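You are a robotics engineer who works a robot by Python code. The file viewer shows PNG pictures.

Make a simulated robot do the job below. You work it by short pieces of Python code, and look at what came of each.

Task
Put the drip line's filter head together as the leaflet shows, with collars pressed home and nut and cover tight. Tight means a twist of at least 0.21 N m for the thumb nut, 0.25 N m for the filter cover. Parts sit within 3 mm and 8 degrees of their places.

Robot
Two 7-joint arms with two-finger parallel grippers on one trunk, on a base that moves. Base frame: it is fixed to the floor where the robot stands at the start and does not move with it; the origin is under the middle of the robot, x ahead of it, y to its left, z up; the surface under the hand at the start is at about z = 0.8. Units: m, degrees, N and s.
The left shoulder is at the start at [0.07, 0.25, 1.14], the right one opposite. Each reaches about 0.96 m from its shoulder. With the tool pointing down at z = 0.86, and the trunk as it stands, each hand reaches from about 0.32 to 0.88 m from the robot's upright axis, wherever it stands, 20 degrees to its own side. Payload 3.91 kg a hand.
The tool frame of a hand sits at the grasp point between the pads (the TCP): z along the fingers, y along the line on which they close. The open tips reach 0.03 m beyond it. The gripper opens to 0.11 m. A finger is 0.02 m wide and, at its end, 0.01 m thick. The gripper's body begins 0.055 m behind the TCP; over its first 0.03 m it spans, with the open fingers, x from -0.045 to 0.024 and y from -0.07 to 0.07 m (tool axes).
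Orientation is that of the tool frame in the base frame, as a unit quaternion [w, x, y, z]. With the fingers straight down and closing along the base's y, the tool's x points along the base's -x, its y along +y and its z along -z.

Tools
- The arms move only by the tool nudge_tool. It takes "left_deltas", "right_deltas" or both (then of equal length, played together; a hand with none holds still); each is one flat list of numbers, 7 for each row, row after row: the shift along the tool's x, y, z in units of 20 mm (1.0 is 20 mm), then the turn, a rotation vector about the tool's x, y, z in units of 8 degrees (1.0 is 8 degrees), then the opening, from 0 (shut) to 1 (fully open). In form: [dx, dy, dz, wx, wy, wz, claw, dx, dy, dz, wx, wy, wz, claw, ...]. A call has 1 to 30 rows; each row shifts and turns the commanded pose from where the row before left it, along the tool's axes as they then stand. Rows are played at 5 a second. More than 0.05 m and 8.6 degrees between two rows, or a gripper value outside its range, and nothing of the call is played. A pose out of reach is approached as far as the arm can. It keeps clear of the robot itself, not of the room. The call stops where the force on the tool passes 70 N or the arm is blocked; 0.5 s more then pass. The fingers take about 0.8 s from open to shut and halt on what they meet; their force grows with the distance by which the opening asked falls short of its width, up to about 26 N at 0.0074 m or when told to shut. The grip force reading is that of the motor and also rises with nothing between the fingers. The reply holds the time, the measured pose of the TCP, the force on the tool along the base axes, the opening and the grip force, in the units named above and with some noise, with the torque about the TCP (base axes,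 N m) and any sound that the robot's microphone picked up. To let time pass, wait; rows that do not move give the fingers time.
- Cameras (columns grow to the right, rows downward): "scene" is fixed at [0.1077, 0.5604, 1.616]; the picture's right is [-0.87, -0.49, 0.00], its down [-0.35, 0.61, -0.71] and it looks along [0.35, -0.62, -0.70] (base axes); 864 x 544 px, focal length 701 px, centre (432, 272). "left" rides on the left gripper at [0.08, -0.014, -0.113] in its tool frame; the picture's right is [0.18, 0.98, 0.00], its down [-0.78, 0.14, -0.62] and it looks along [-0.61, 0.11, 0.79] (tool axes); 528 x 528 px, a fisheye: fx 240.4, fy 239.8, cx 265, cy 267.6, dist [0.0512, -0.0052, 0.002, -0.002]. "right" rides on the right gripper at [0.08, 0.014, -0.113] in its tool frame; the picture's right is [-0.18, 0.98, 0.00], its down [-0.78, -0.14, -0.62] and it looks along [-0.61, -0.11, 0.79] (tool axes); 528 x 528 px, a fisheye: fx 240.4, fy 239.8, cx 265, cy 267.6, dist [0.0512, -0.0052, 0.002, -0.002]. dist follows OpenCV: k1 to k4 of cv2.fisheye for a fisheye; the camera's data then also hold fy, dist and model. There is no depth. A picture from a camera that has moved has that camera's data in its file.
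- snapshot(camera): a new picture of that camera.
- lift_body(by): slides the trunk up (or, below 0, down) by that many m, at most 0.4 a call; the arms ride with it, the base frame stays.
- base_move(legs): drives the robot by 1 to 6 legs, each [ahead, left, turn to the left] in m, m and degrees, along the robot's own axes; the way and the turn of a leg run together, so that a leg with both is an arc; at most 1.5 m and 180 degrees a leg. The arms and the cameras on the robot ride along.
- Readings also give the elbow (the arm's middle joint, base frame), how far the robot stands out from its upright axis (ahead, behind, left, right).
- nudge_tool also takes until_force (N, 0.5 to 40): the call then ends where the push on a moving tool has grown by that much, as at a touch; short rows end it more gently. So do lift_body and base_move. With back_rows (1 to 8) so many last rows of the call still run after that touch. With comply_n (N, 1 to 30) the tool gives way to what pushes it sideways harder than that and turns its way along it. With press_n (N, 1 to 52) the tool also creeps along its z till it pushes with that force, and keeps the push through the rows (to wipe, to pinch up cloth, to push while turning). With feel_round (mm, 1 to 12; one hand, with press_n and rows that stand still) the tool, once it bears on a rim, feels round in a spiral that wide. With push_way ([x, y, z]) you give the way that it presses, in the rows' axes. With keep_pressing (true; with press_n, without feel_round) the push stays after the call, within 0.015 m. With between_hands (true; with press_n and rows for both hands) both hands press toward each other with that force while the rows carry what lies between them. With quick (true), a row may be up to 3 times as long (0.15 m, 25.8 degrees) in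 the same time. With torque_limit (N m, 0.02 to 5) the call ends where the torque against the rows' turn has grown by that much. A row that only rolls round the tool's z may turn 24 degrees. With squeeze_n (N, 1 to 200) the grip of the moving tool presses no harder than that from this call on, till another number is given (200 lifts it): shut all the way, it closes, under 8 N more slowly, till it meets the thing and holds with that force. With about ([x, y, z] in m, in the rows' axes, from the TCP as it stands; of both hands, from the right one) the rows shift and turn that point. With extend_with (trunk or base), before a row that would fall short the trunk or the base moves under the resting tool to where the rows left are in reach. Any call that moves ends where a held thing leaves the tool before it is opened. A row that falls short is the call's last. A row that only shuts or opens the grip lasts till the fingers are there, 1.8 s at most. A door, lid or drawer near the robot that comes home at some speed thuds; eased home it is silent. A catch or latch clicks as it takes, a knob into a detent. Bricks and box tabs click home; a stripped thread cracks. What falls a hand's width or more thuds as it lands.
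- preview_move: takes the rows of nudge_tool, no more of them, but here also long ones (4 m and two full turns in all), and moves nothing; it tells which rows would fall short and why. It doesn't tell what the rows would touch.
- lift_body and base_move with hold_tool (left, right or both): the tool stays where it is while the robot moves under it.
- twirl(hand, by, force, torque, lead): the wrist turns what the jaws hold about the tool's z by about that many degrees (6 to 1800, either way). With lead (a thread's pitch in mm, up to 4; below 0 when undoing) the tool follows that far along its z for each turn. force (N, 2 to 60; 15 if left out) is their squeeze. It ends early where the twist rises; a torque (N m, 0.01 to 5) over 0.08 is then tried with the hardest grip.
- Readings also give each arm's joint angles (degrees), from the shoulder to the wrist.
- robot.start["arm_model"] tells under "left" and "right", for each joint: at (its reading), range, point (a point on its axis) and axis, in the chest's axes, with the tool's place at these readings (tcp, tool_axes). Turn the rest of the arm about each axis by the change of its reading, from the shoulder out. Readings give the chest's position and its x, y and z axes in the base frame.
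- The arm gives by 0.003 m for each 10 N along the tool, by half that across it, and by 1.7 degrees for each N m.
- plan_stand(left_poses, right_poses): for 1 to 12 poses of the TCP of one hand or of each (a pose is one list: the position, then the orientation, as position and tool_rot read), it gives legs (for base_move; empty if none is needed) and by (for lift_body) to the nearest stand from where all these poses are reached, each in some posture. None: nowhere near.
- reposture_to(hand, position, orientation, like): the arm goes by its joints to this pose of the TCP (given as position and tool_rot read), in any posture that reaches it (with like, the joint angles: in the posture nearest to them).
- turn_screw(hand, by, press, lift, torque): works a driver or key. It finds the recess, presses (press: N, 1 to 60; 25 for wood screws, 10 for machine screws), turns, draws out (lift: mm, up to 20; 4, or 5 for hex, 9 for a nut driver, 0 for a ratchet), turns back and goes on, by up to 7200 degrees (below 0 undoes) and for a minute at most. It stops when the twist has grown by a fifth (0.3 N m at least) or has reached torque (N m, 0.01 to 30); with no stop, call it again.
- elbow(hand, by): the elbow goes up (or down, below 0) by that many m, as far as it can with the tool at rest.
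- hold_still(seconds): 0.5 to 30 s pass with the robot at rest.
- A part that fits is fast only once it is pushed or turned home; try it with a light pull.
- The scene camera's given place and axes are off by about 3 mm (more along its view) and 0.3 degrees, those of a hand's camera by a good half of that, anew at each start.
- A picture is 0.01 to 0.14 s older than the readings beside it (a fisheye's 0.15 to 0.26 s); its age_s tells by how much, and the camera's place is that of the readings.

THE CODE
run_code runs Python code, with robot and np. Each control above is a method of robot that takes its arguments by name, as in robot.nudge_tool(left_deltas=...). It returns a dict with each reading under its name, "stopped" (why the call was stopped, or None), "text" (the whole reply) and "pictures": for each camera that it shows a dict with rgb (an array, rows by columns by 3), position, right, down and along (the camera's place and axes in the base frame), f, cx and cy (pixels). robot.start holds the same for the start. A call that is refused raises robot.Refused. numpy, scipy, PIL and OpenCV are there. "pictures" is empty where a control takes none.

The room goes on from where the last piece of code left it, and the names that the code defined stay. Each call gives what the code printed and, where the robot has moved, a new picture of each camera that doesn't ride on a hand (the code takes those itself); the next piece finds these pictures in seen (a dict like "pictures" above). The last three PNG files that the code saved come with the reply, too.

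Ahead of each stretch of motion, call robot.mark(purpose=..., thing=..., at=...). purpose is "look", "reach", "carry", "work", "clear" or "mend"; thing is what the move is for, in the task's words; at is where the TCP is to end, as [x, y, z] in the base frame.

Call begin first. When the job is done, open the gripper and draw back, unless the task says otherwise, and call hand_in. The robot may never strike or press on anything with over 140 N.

Request:
begin()

```text
The code runs in /workdir/runs/start0.
time_s: 0.0
left_position: [0.5329, 0.2267, 1.1303]
left_tool_rot: [-0.001, 0.0, 1.0, 0.0]
left_wrist_force: [0.1, 0.0, 0.0]
left_ft_torque: [0.05, 0.0, -0.02]
left_gripper_width: 0.1098
left_finger_force: 0.0
left_joint angles: [92.6, 44.7, -64.7, 106.5, -80.0, 115.2, -115.6]
left_elbow: [0.3657, 0.5182, 1.1627]
right_position: [0.4406, -0.2403, 1.1717]
right_tool_rot: [-0.001, 0.0, 1.0, 0.0]
right_wrist_force: [-0.5, -0.5, -0.2]
right_ft_torque: [-0.01, 0.0, 0.01]
right_gripper_width: 0.1101
right_finger_force: 0.0
right_joint angles: [101.2, 51.8, -65.1, 118.6, -66.1, 115.2, -106.2]
right_elbow: [0.3255, -0.5545, 1.1975]
trunk travel left (down, up): [-0.575, 0.365]
robot x, y, heading: [-0.0013, -0.0024, 0.1]
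stands out: [0.586, 0.29, 0.601, 0.633]
chest position: [0.0038, 0.0003, 1.1397]
chest axes: [[1.0, 0.0, -0.0037], [0.0, 1.0, 0.0001], [0.0037, -0.0001, 1.0]]
at 0 s; pictures: scene
```

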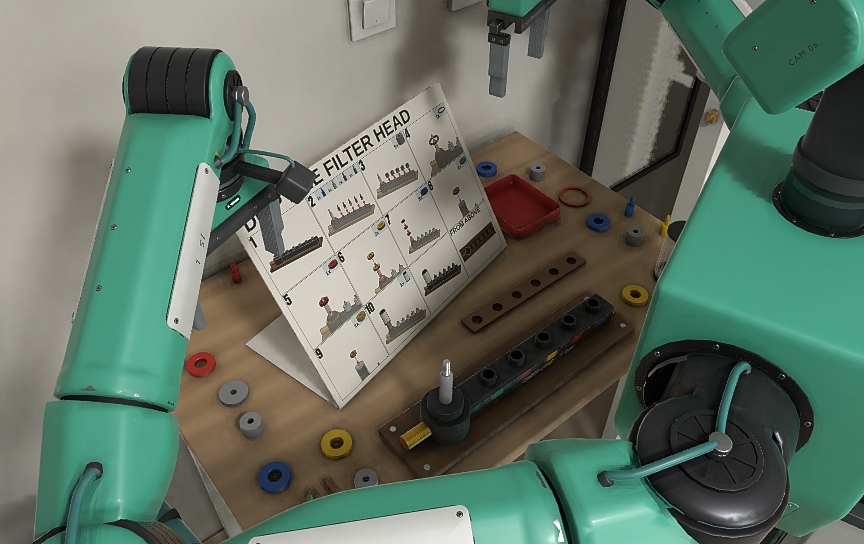

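```python
from PIL import Image
import cv2, json
print(robot.start.keys())
print(robot.start['text'] if 'text' in robot.start else '')
print(json.dumps(robot.start['arm_model'], default=str))
def save(p,name,scale=1,crop=None):
    im=Image.fromarray(p['rgb'] if isinstance(p,dict) else p)
    if crop: im=im.crop(crop)
    if scale!=1: im=im.resize((int(im.width*scale),int(im.height*scale)),Image.LANCZOS)
    im.save(name)
L=robot.snapshot(camera='left'); R=robot.snapshot(camera='right'); S=robot.snapshot(camera='scene')
print(L['text']); print(L.keys())
l0=L['pictures']['left']; r0=R['pictures']['right']; s0=S['pictures']['scene']
print({k:v for k,v in l0.items() if k!='rgb'})
save(l0,'l.png',2); save(r0,'r.png',2); save(s0,'s.png',3,(220,60,540,420))
```

```text
dict_keys(['stopped', 'text', 'time_s', 'left_position', 'left_tool_rot', 'left_wrist_force', 'left_ft_torque', 'left_gripper_width', 'left_finger_force', 'left_joint angles', 'left_elbow', 'right_position', 'right_tool_rot', 'right_wrist_force', 'right_ft_torque', 'right_gripper_width', 'right_finger_force', 'right_joint angles', 'right_elbow', 'trunk travel left (down, up)', 'robot x, y, heading', 'stands out', 'chest position', 'chest axes', 'pictures', 'arm_model'])
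time_s: 0.0
left_position: [0.5329, 0.2267, 1.1303]
left_tool_rot: [-0.001, 0.0, 1.0, 0.0]
left_wrist_force: [0.1, 0.0, 0.0]
left_ft_torque: [0.05, 0.0, -0.02]
left_gripper_width: 0.1098
left_finger_force: 0.0
left_joint angles: [92.6, 44.7, -64.7, 106.5, -80.0, 115.2, -115.6]
left_elbow: [0.3657, 0.5182, 1.1627]
right_position: [0.4406, -0.2403, 1.1717]
right_tool_rot: [-0.001, 0.0, 1.0, 0.0]
right_wrist_force: [-0.5, -0.5, -0.2]
right_ft_torque: [-0.01, 0.0, 0.01]
right_gripper_width: 0.1101
right_finger_force: 0.0
right_joint angles: [101.2, 51.8, -65.1, 118.6, -66.1, 115.2, -106.2]
right_elbow: [0.3255, -0.5545, 1.1975]
trunk travel left (down, up): [-0.575, 0.365]
robot x, y, heading: [-0.0013, -0.0024, 0.1]
stands out: [0.586, 0.29, 0.601, 0.633]
chest position: [0.0038, 0.0003, 1.1397]
chest axes: [[1.0, 0.0, -0.0037], [0.0, 1.0, 0.0001], [0.0037, -0.0001, 1.0]]
{"left": {"at": [92.6, 44.74, -64.75, 106.46, -79.97, 115.21, -115.64], "range": [[-66.0, 170.0], [-23.0, 147.0], [-147.0, 147.0], [2.0, 144.0], [-164.0, 164.0], [-115.0, 115.0], [-172.0, 172.0]], "point": [[0.0658, 0.1745, 0.0006], [0.0658, 0.2501, 0.0005], [0.1509, 0.3346, 0.0047], [0.3619, 0.5189, 0.0236], [0.425, 0.4321, 0.0776], [0.5228, 0.227, 0.1855], [0.5231, 0.2269, 0.1305]], "axis": [[0.0, -1.0, 0.0001], [-0.049, 0.0001, 0.9988], [-0.7095, -0.7039, -0.0347], [0.3442, -0.3031, -0.8886], [-0.3887, 0.8155, -0.4287], [0.9015, 0.4327, 0.0057], [-0.0064, 0.0003, 1.0]], "slides": [false, false, false, false, false, false, false], "tcp": [0.524, 0.2269, -0.0045], "tool_axes": [[-1.0, 0.0, -0.0064], [0.0, 1.0, -0.0003], [0.0064, -0.0003, -1.0]]}, "right": {"at": [101.16, 51.79, -65.13, 118.64, -66.1, 115.16, -106.2], "range": [[-66.0, 170.0], [-23.0, 147.0], [-147.0, 147.0], [2.0, 144.0], [-164.0, 164.0],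 [-115.0, 115.0], [-172.0, 172.0]], "point": [[0.0658, -0.1743, 0.0006], [0.0658, -0.2499, 0.0006], [0.1386, -0.3441, 0.0153], [0.3207, -0.5529, 0.0605], [0.3668, -0.4584, 0.1185], [0.4297, -0.2397, 0.2258], [0.43, -0.2397, 0.1708]], "axis": [[0.0, -1.0, 0.0001], [0.1972, -0.0001, -0.9804], [0.6064, -0.7857, 0.1221], [-0.5029, -0.2601, 0.8243], [0.2499, 0.8692, 0.4267], [-0.9602, 0.2791, -0.0062], [0.0064, -0.0001, -1.0]], "slides": [false, false, false, false, false, false, false], "tcp": [0.4309, -0.2398, 0.0358], "tool_axes": [[-1.0, 0.0002, -0.0064], [0.0002, 1.0, -0.0001], [0.0064, -0.0001, -1.0]]}}
taken
dict_keys(['stopped', 'text', 'taken', 'pictures'])
{'position': array([0.453 , 0.211 , 1.2444]), 'right': array([-1.781e-01,  9.840e-01,  9.000e-04]), 'down': array([0.7763, 0.14  , 0.6147]), 'along': array([ 0.6047,  0.1102, -0.7888]), 'f': 240.4, 'cx': 265.0, 'cy': 267.6, 'fy': 239.8, 'dist': array([ 0.0512, -0.0052,  0.002 , -0.002 ]), 'model': 'fisheye', 'age_s': 0.185}
at 0 s; pictures: l.png, r.png, s.png
```

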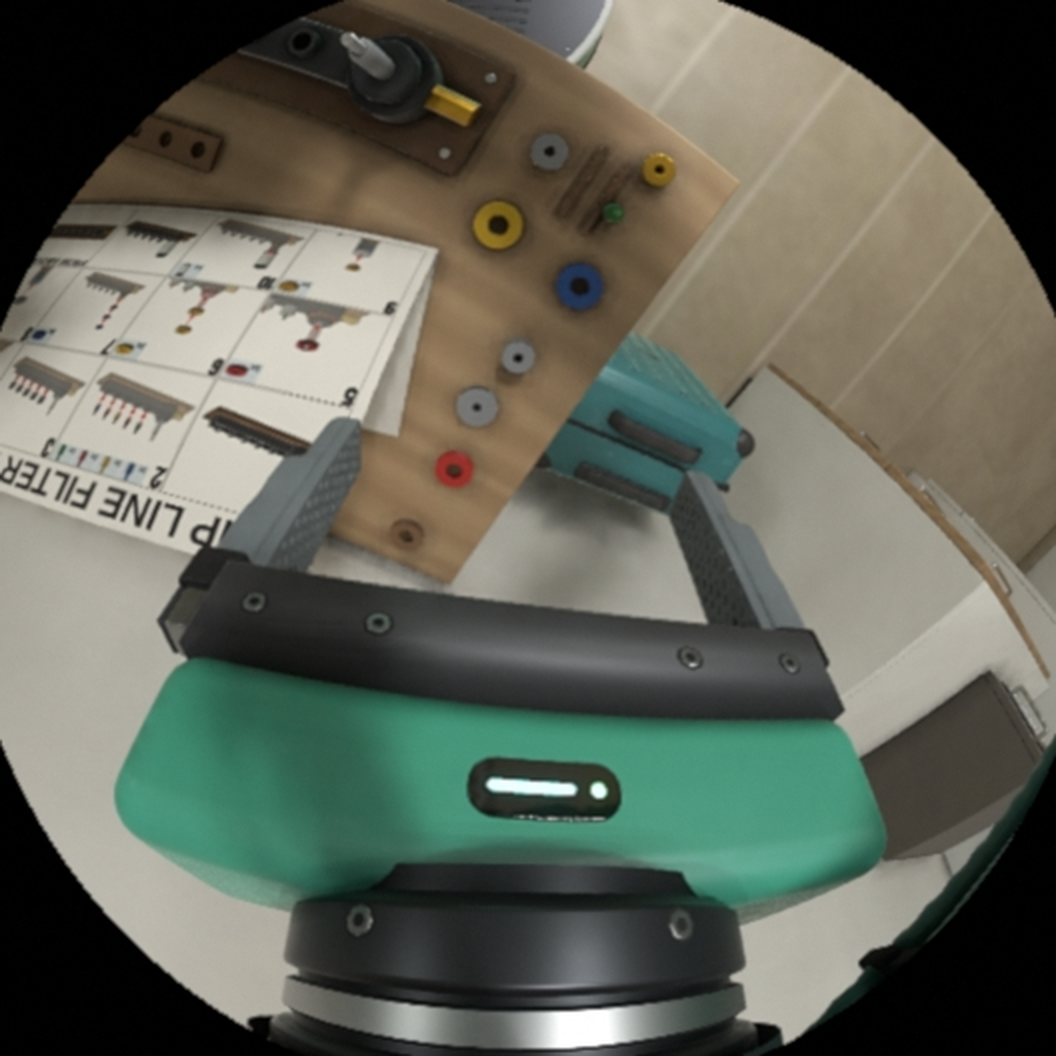

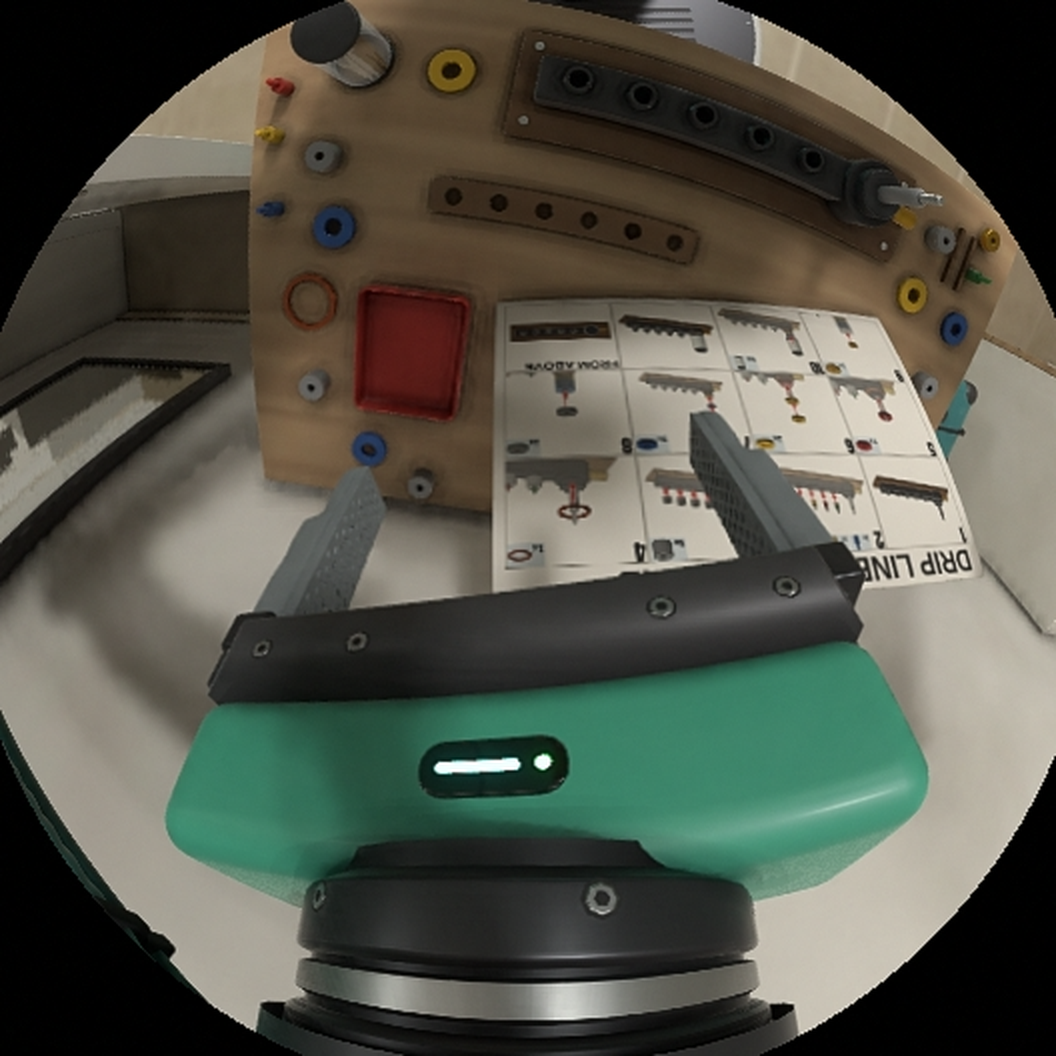

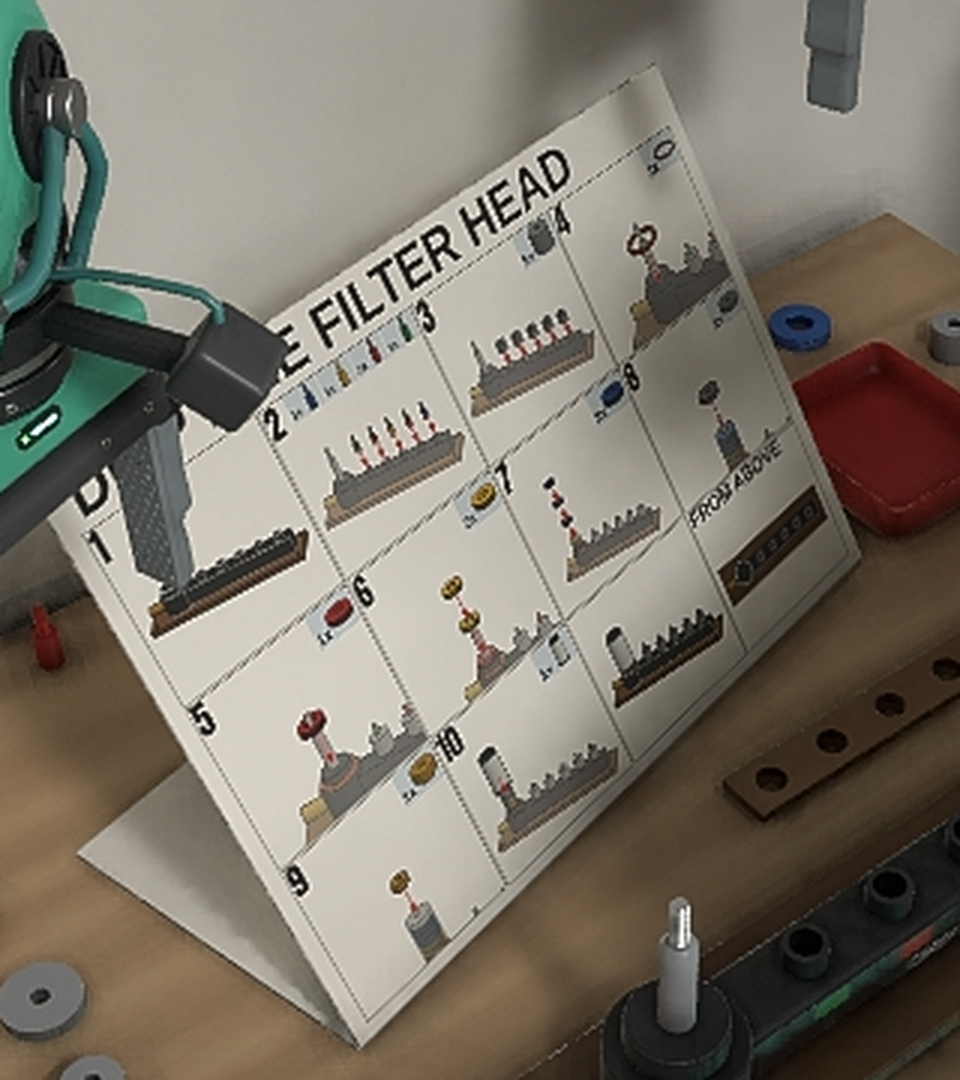

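```python
from scipy.spatial.transform import Rotation as Rot
def snap(cam,n=1):
    ps=[robot.snapshot(camera=cam)['pictures'][cam] for _ in range(n)]
    p=dict(ps[-1]); 
    if n>1:
        p['rgb']=np.mean([q['rgb'].astype(np.float32) for q in ps],0).round().astype(np.uint8)
        for k in ('position','right','down','along'): p[k]=np.mean([np.array(q[k]) for q in ps],0)
    return p
def camR(p):
    M=np.array([p['right'],p['down'],p['along']],float)
    u,s,vt=np.linalg.svd(M); return u@vt
def proj(p,X):
    X=np.asarray(X,float); c=(X-np.array(p['position']))@camR(p).T
    if p.get('model')=='fisheye':
        r=np.hypot(c[...,0],c[...,1]); th=np.arctan2(r,c[...,2]); k=p['dist']
        td=th*(1+k[0]*th**2+k[1]*th**4+k[2]*th**6+k[3]*th**8); s=td/np.maximum(r,1e-12)
        return np.stack([p['cx']+p['f']*s*c[...,0],p['cy']+p['fy']*s*c[...,1]],-1)
    return np.stack([p['cx']+p['f']*c[...,0]/c[...,2],p['cy']+p['f']*c[...,1]/c[...,2]],-1)
def ray(p,uv):
    uv=np.asarray(uv,float)
    if p.get('model')=='fisheye':
        x=(uv[...,0]-p['cx'])/p['f']; y=(uv[...,1]-p['cy'])/p['fy']; td=np.hypot(x,y); th=td.copy(); k=p['dist']
        for _ in range(20): th=td/(1+k[0]*th**2+k[1]*th**4+k[2]*th**6+k[3]*th**8)
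        s=np.sin(th)/np.maximum(td,1e-12); c=np.stack([x*s,y*s,np.cos(th)],-1)
    else:
        c=np.stack([(uv[...,0]-p['cx'])/p['f'],(uv[...,1]-p['cy'])/p['f'],np.ones(uv.shape[:-1])],-1); c/=np.linalg.norm(c,axis=-1,keepdims=True)
    return c@camR(p)
def onz(p,uv,z):
    d=ray(p,uv); o=np.array(p['position']); return o+d*((z-o[2])/d[...,2:3])
def tri(*obs):
    A=np.zeros((3,3)); b=np.zeros(3)
    for p,uv in obs:
        d=ray(p,uv); M=np.eye(3)-np.outer(d,d); A+=M; b+=M@np.array(p['position'])
    X=np.linalg.solve(A,b)
    return X,[round(float(np.linalg.norm(np.cross(X-np.array(p['position']),ray(p,uv)))),4) for p,uv in obs]
def warp(p,O,U,V,w,h):
    g=np.stack(np.meshgrid(np.arange(w),np.arange(h)),-1)
    X=np.array(O)+g[...,0:1]*np.array(U)+g[...,1:2]*np.array(V)
    uv=proj(p,X).astype(np.float32)
    return cv2.remap(p['rgb'],uv[...,0],uv[...,1],cv2.INTER_CUBIC)
def top(p,z,xr,yr,res=0.001,grid=0.05):
    # up = +x, left=+y
    w=int(round((yr[1]-yr[0])/res)); h=int(round((xr[1]-xr[0])/res))
    im=warp(p,[xr[1],yr[1],z],[0,-res,0],[-res,0,0],w,h).copy()
    if grid:
        for x in np.arange(np.ceil(xr[0]/grid)*grid,xr[1],grid):
            r=int(round((xr[1]-x)/res)); cv2.line(im,(0,r),(12,r),(0,255,255),1); cv2.putText(im,'%.3f'%x,(14,r+4),0,0.4,(0,255,255),1)
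        for y in np.arange(np.ceil(yr[0]/grid)*grid,yr[1],grid):
            c=int(round((yr[1]-y)/res)); cv2.line(im,(c,0),(c,12),(0,255,255),1); cv2.putText(im,'%.3f'%y,(c-18,24),0,0.4,(0,255,255),1)
    return im
l0=snap('left',8); r0=snap('right',8); s0=snap('scene',8)
np.set_printoptions(precision=4,suppress=True)
# leaflet corners
print(tri((s0,(340.5,408.5)),(l0,(219,124.5)),(r0,(440,158))))
print(tri((s0,(506,247)),(r0,(248,150.5))))
print(tri((s0,(439,81.5)),(r0,(245,305))))
save(top(l0,0.8,(0.2,0.75),(-0.1,0.5),0.0006),'l.png'); save(top(r0,0.8,(0.2,0.75),(-0.5,0.3),0.0006),'r.png'); save(top(s0,0.8,(0.2,0.75),(-0.5,0.5),0.0007),'s.png')
```

```text
(array([0.4931, 0.1411, 0.8091]), [0.0027, 0.0038, 0.0017])
(array([ 0.4384, -0.2744,  0.8016]), [0.002, 0.002])
(array([ 0.5812, -0.2923,  1.0689]), [0.0015, 0.0015])
at 0 s; pictures: l.png, r.png, s.png
```

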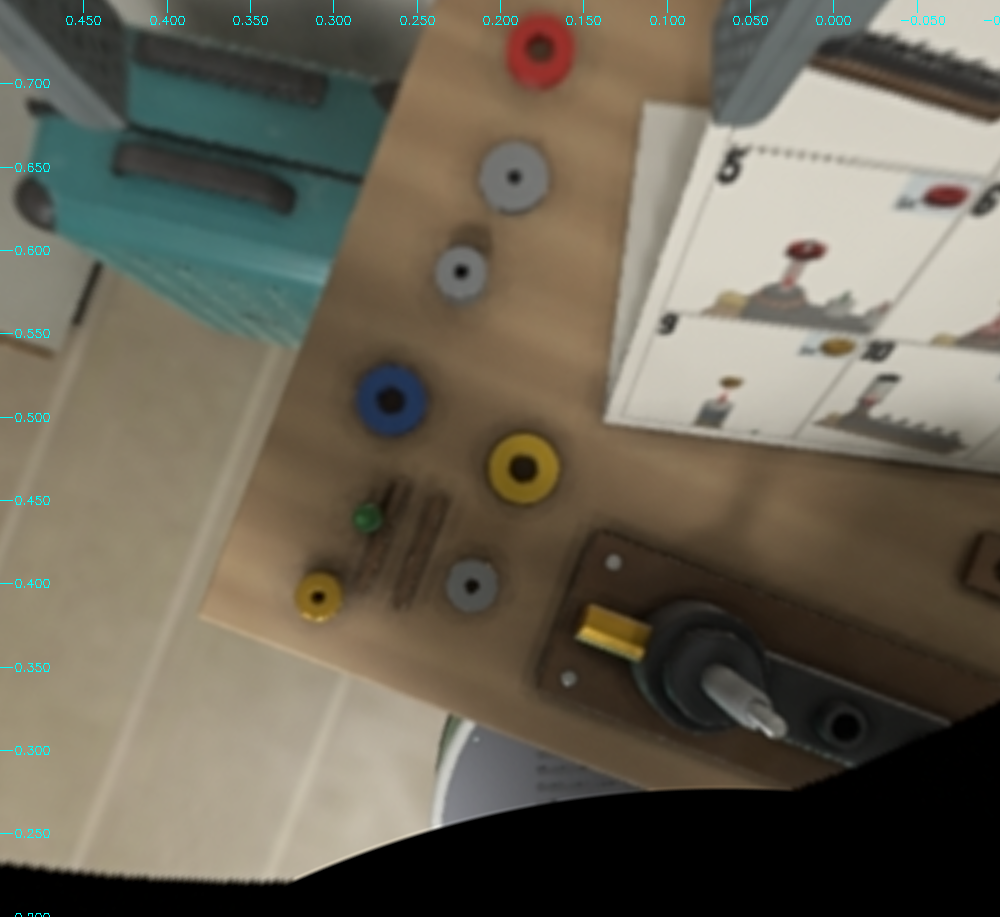

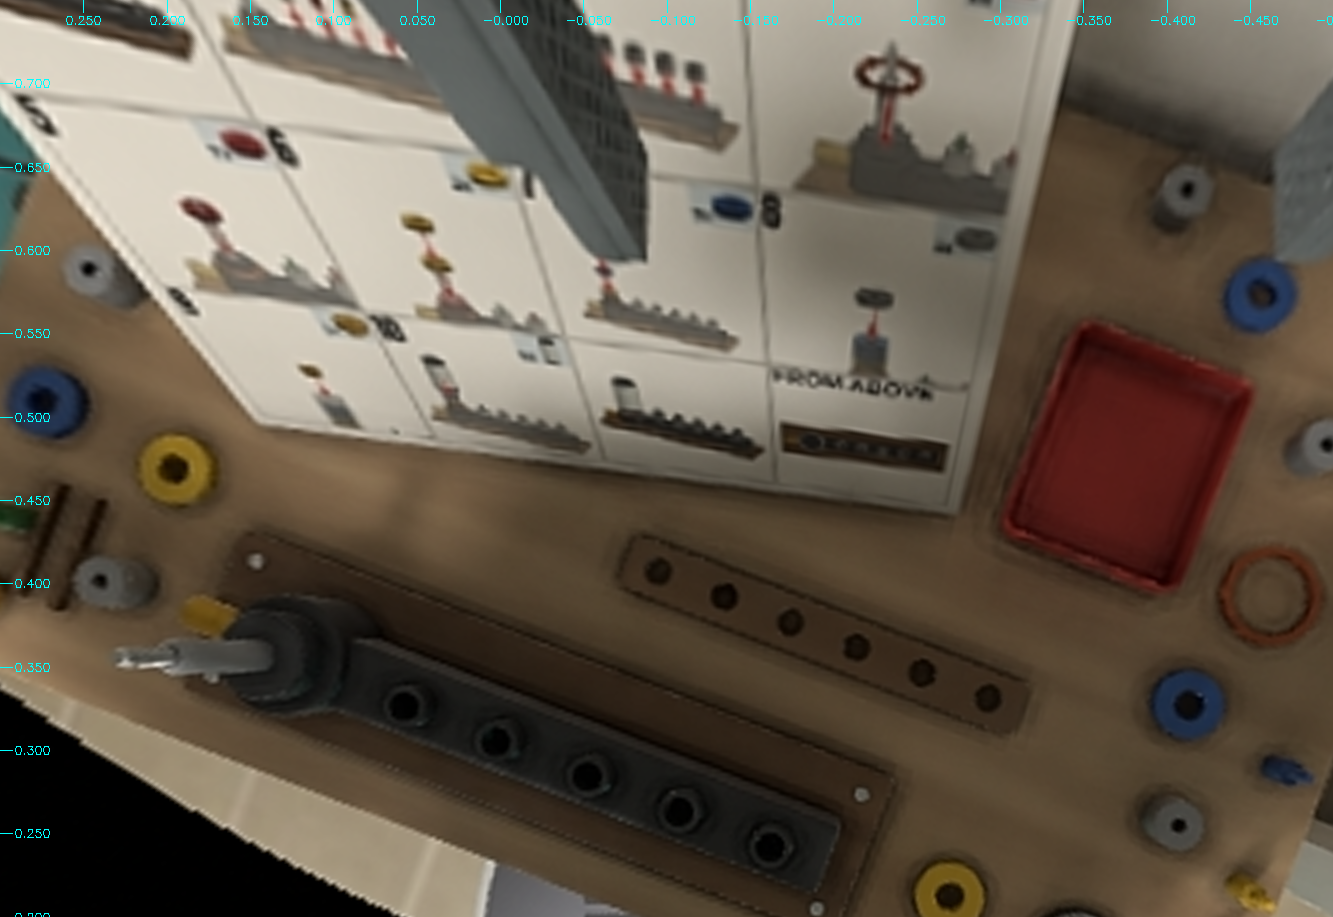

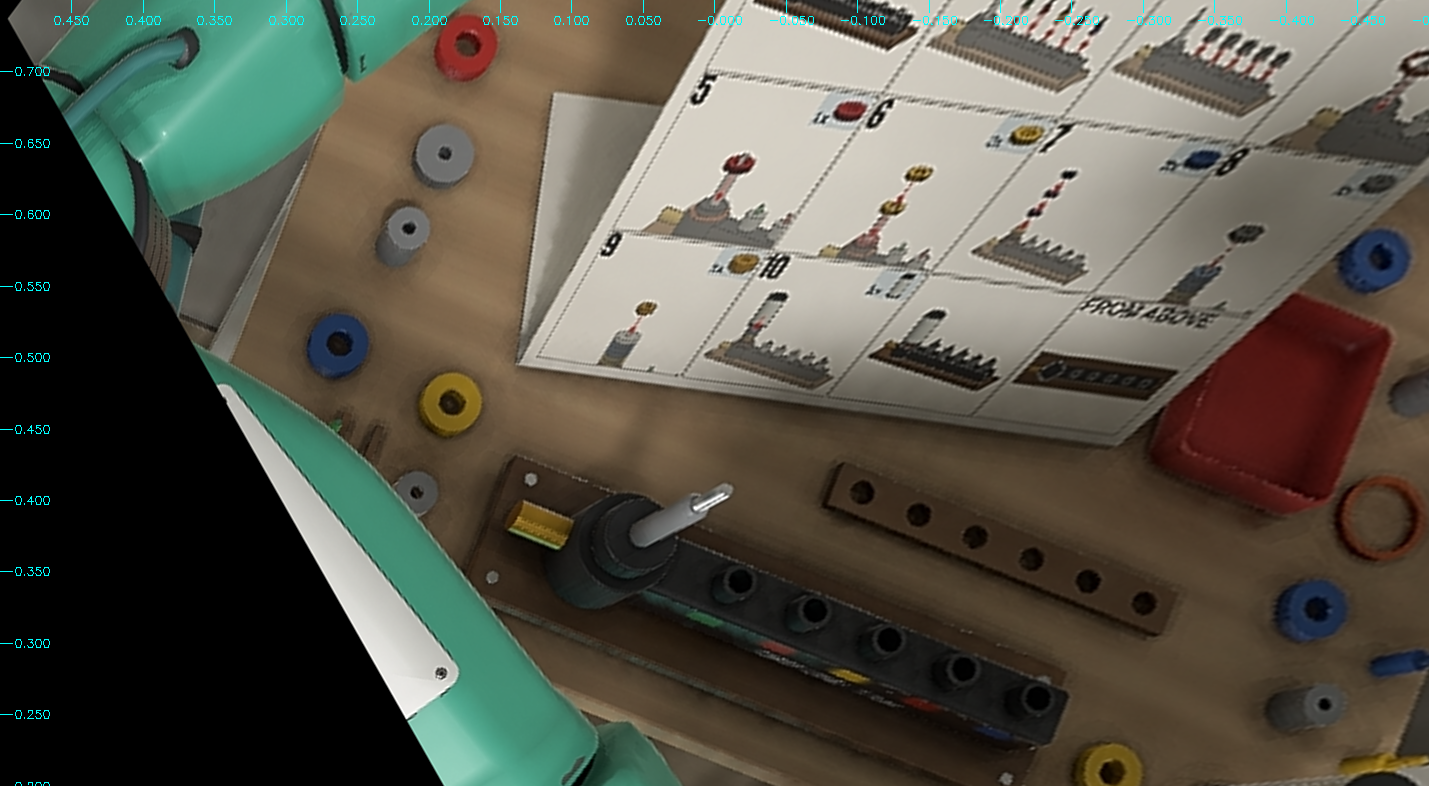

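```python
BL=np.array([0.4931,0.1411,0.803]);BR=np.array([0.4384,-0.2744,0.8016]);TR=np.array([0.5812,-0.2923,1.0689])
U=(BR-BL); V=(BR-TR); TL=BL-V
W=1400;H=int(W*np.linalg.norm(V)/np.linalg.norm(U))
for p,n in ((s0,'s.png'),(l0,'l.png'),(r0,'r.png')):
    save(warp(p,TL,U/W,V/H,W,H),n)
```

```text
at 0 s; pictures: s.png, l.png, r.png
```

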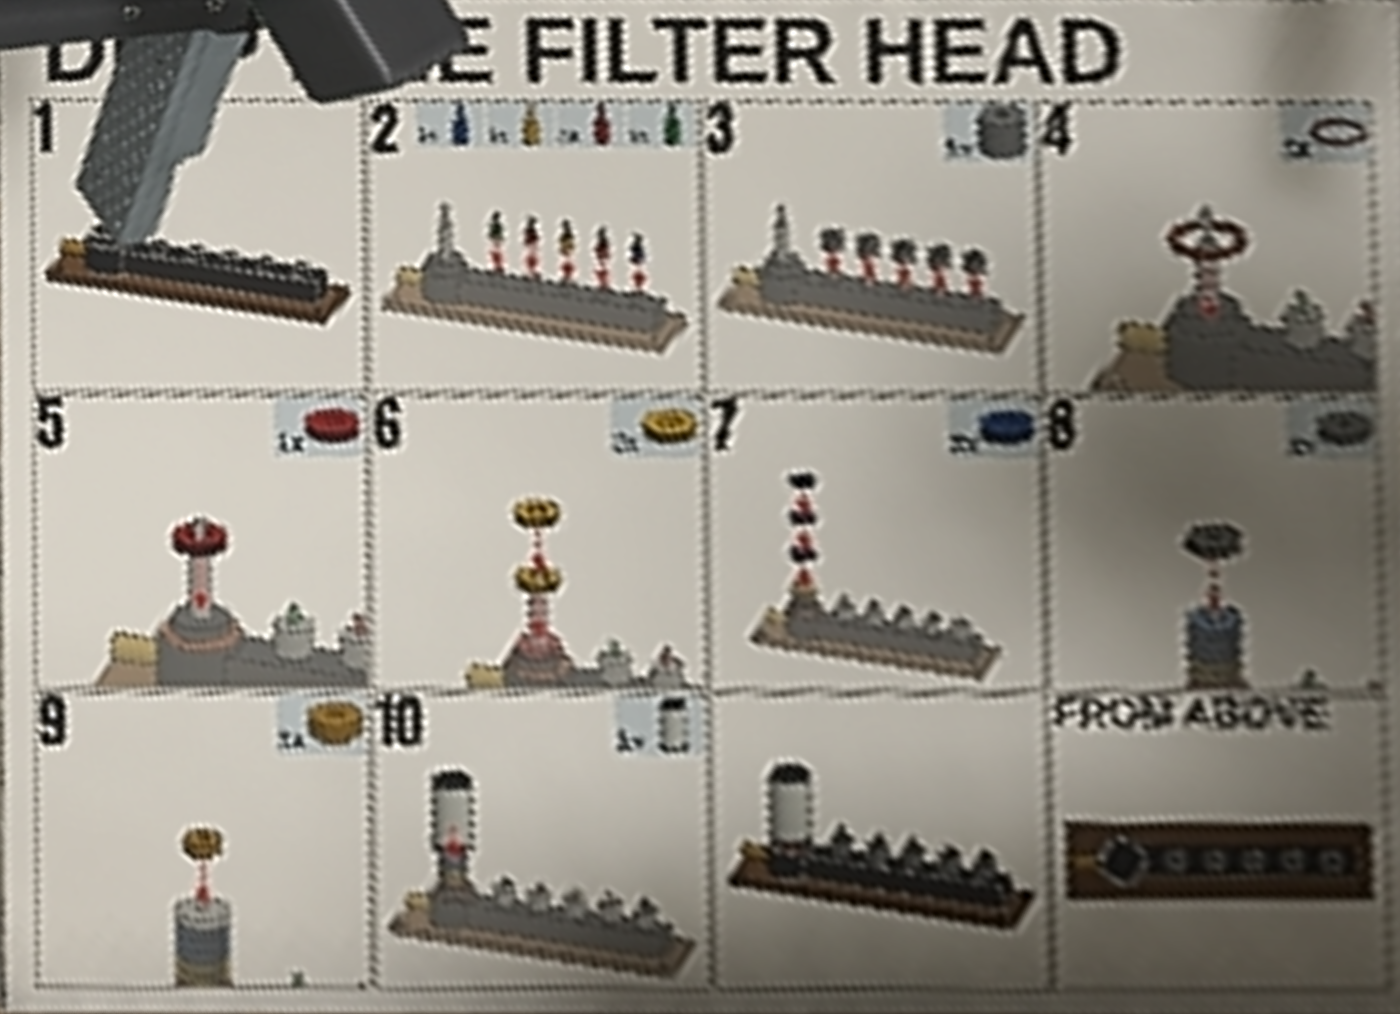

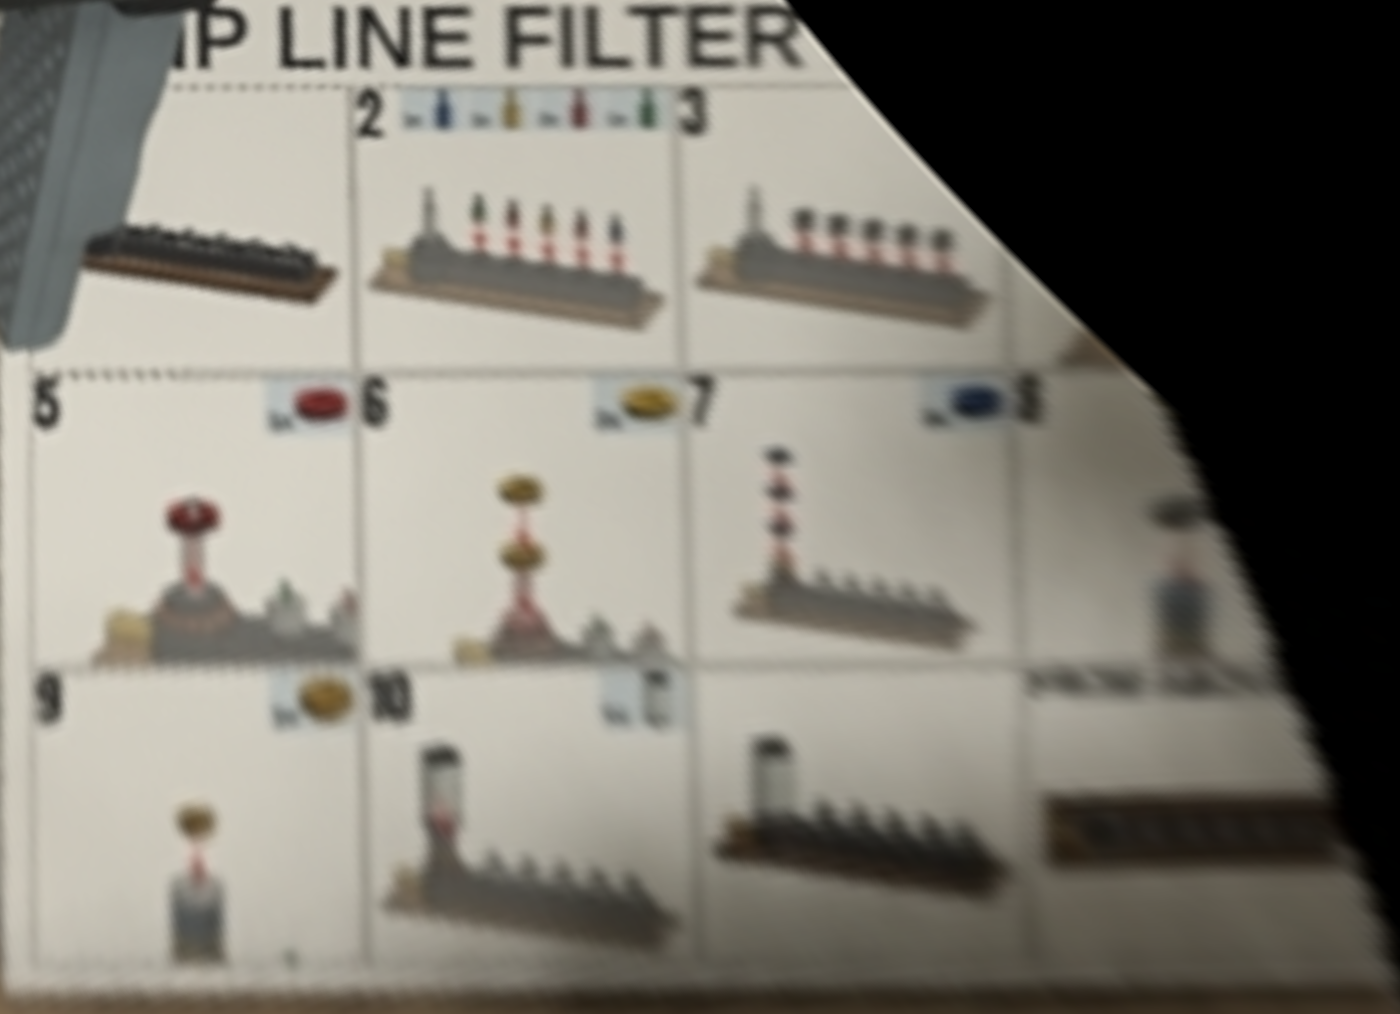

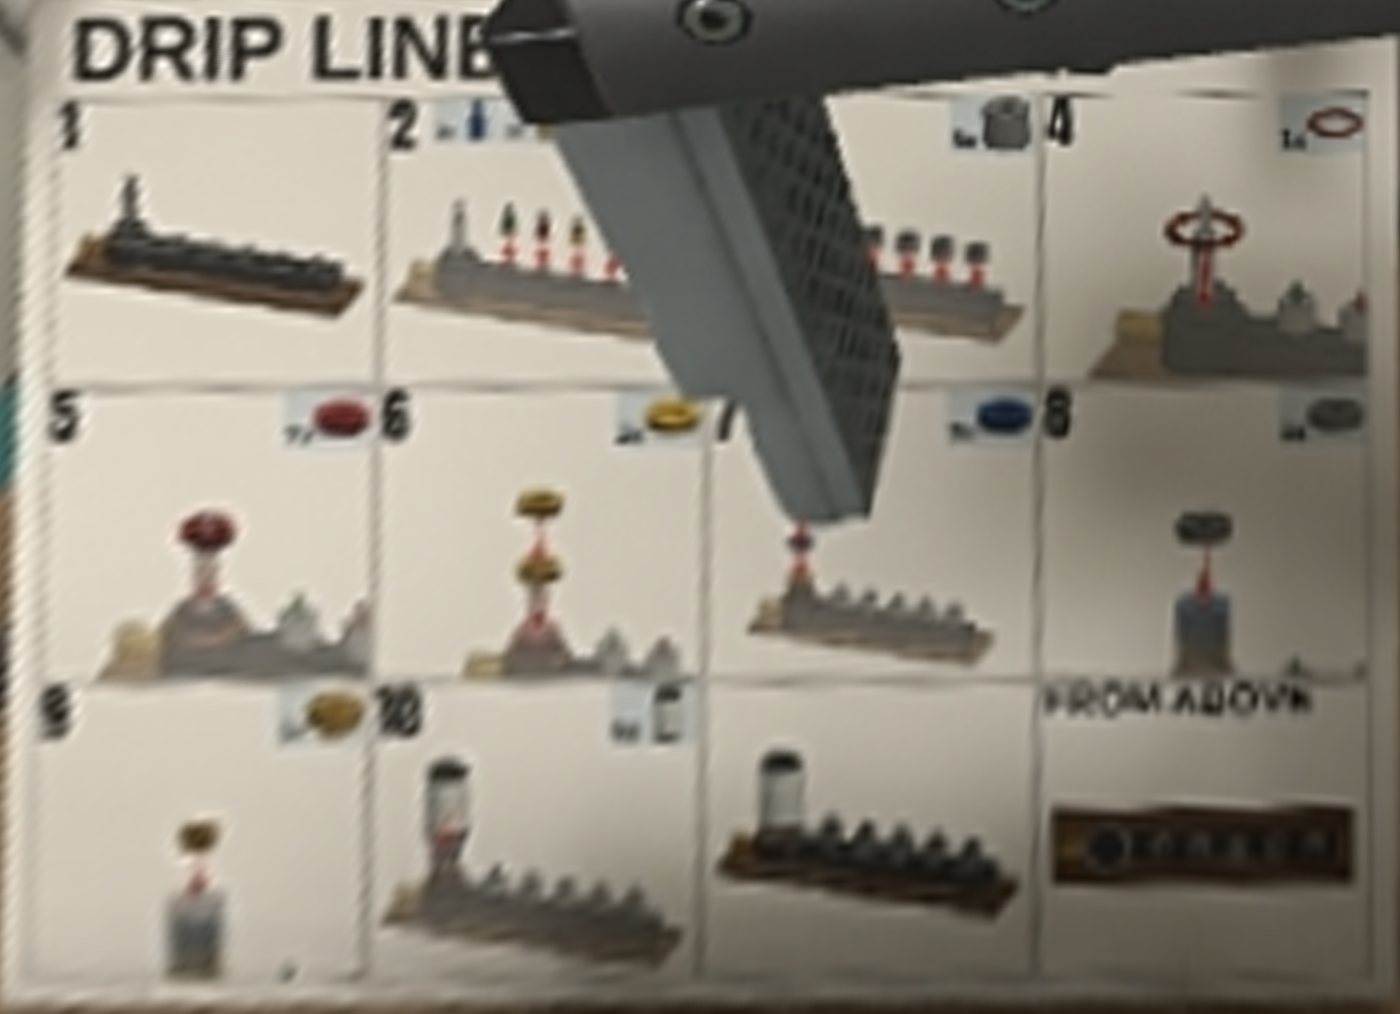

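```python
def zoom(p,box,s,grid=10):
    x0,y0,x1,y1=[int(v) for v in box]
    im=cv2.resize(p['rgb'][y0:y1,x0:x1],None,fx=s,fy=s,interpolation=cv2.INTER_CUBIC)
    if grid:
        for x in range(-(-x0//grid)*grid,x1,grid):
            c=int((x-x0+0.5)*s); cv2.line(im,(c,0),(c,8),(0,255,255),1); cv2.putText(im,str(x),(c-12,20),0,0.35,(0,255,255),1)
        for y in range(-(-y0//grid)*grid,y1,grid):
            c=int((y-y0+0.5)*s); cv2.line(im,(0,c),(8,c),(0,255,255),1); cv2.putText(im,str(y),(10,c+4),0,0.35,(0,255,255),1)
    return im
def gam(im,g=0.6): return (255*(im/255.)**g).astype(np.uint8)
save(gam(zoom(s0,(370,270,660,490),5)),'s.png')
save(gam(zoom(r0,(110,0,330,260),5)),'r.png')
save(gam(zoom(s0,(460,130,700,330),5)),'s2.png')
```

```text
at 0 s; pictures: s.png, r.png, s2.png
```

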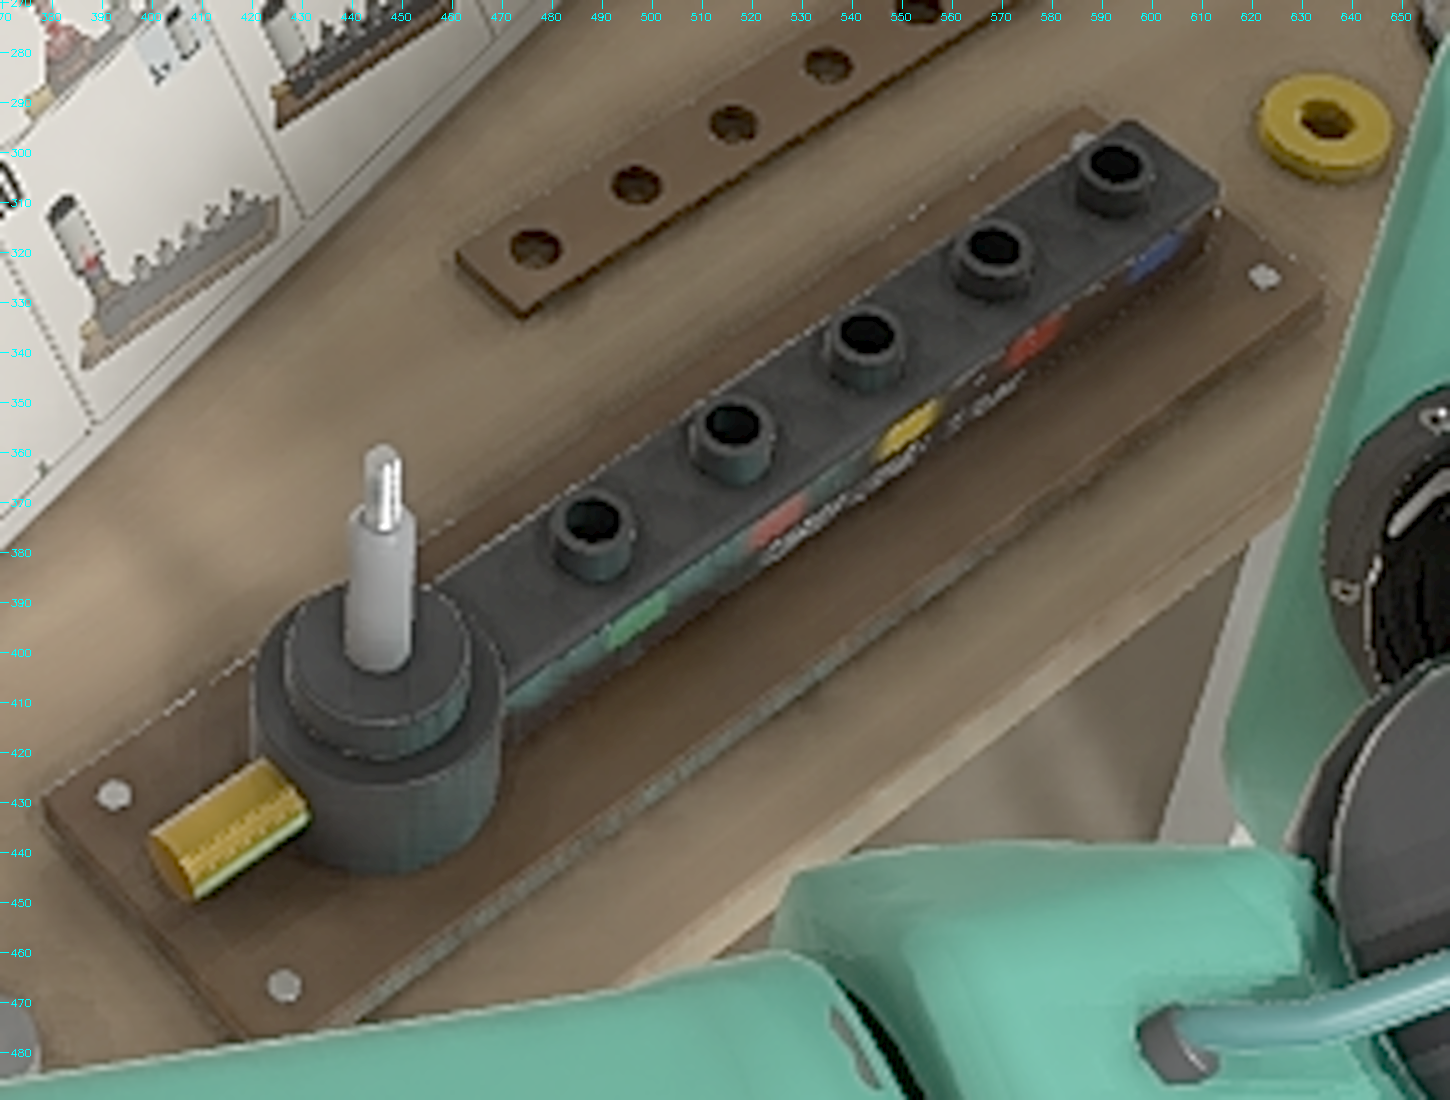

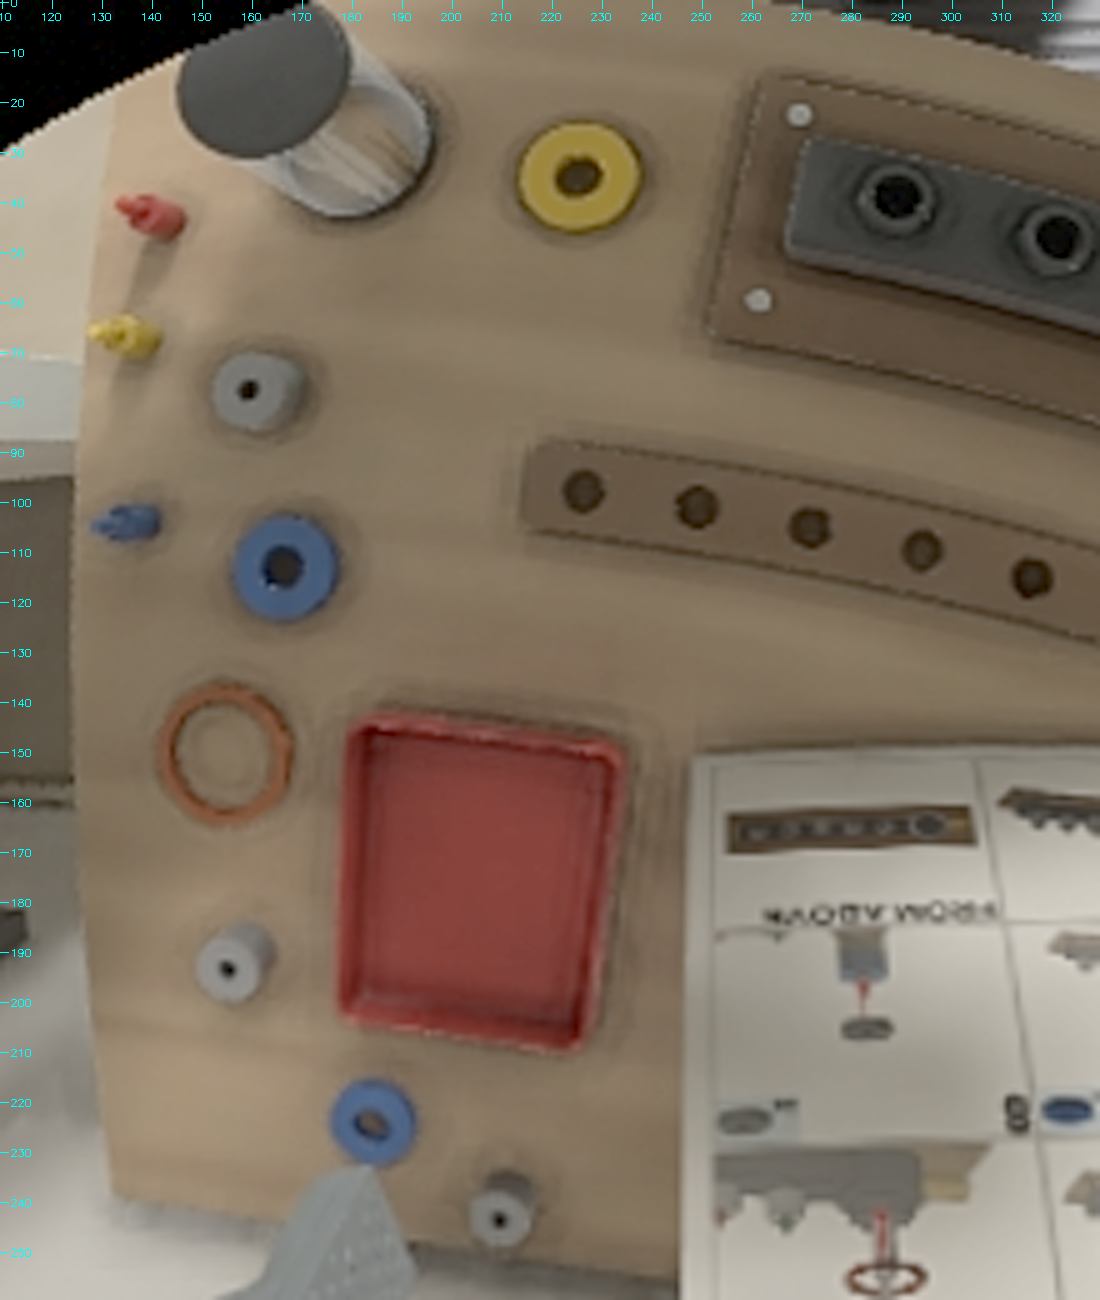

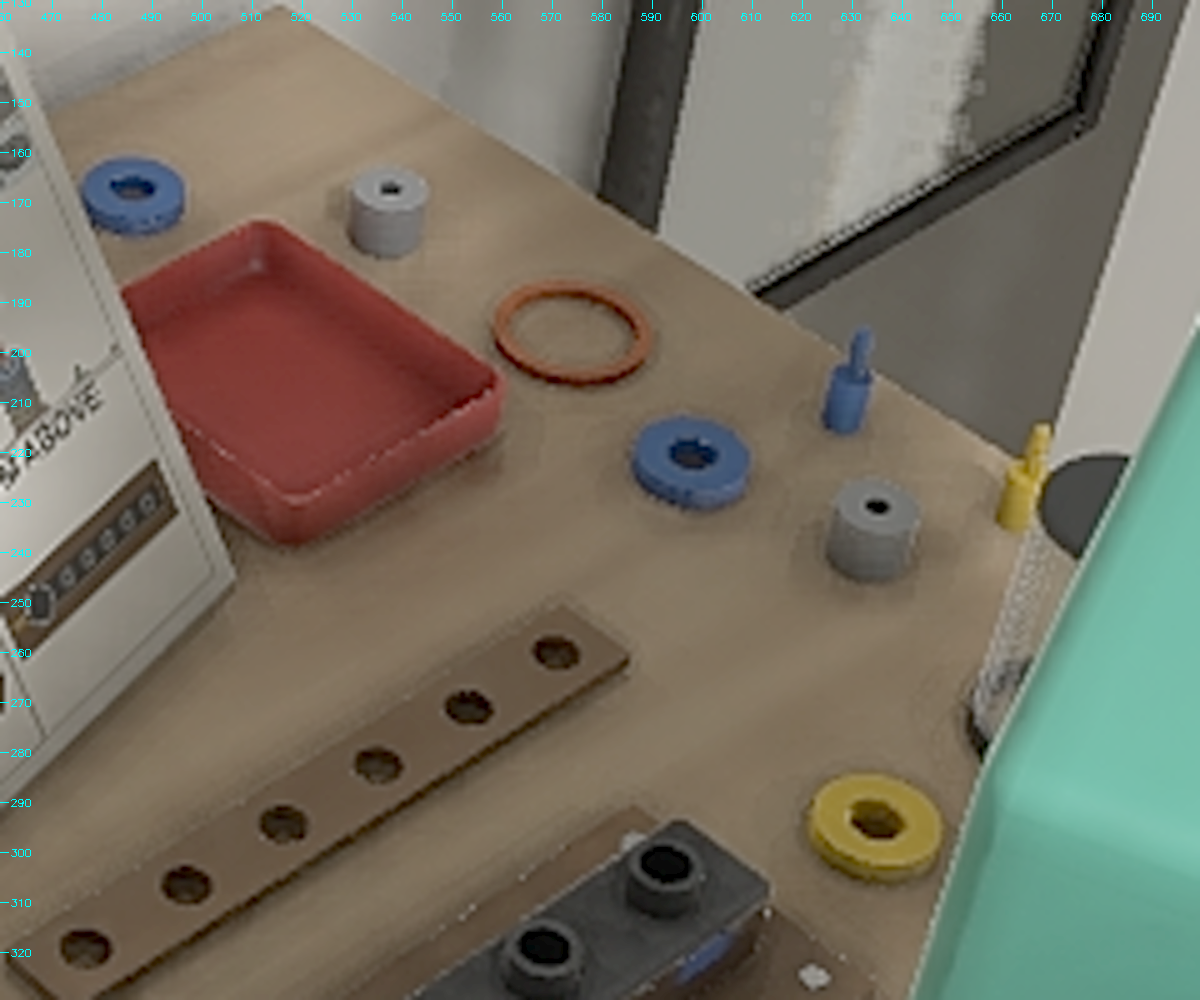

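```python
save(gam(zoom(l0,(130,0,380,290),4)),'l.png')
save(gam(zoom(r0,(260,0,520,210),5)),'r.png')
save(gam(zoom(s0,(170,240,400,510),4)),'s.png')
```

```text
at 0 s; pictures: l.png, r.png, s.png
```

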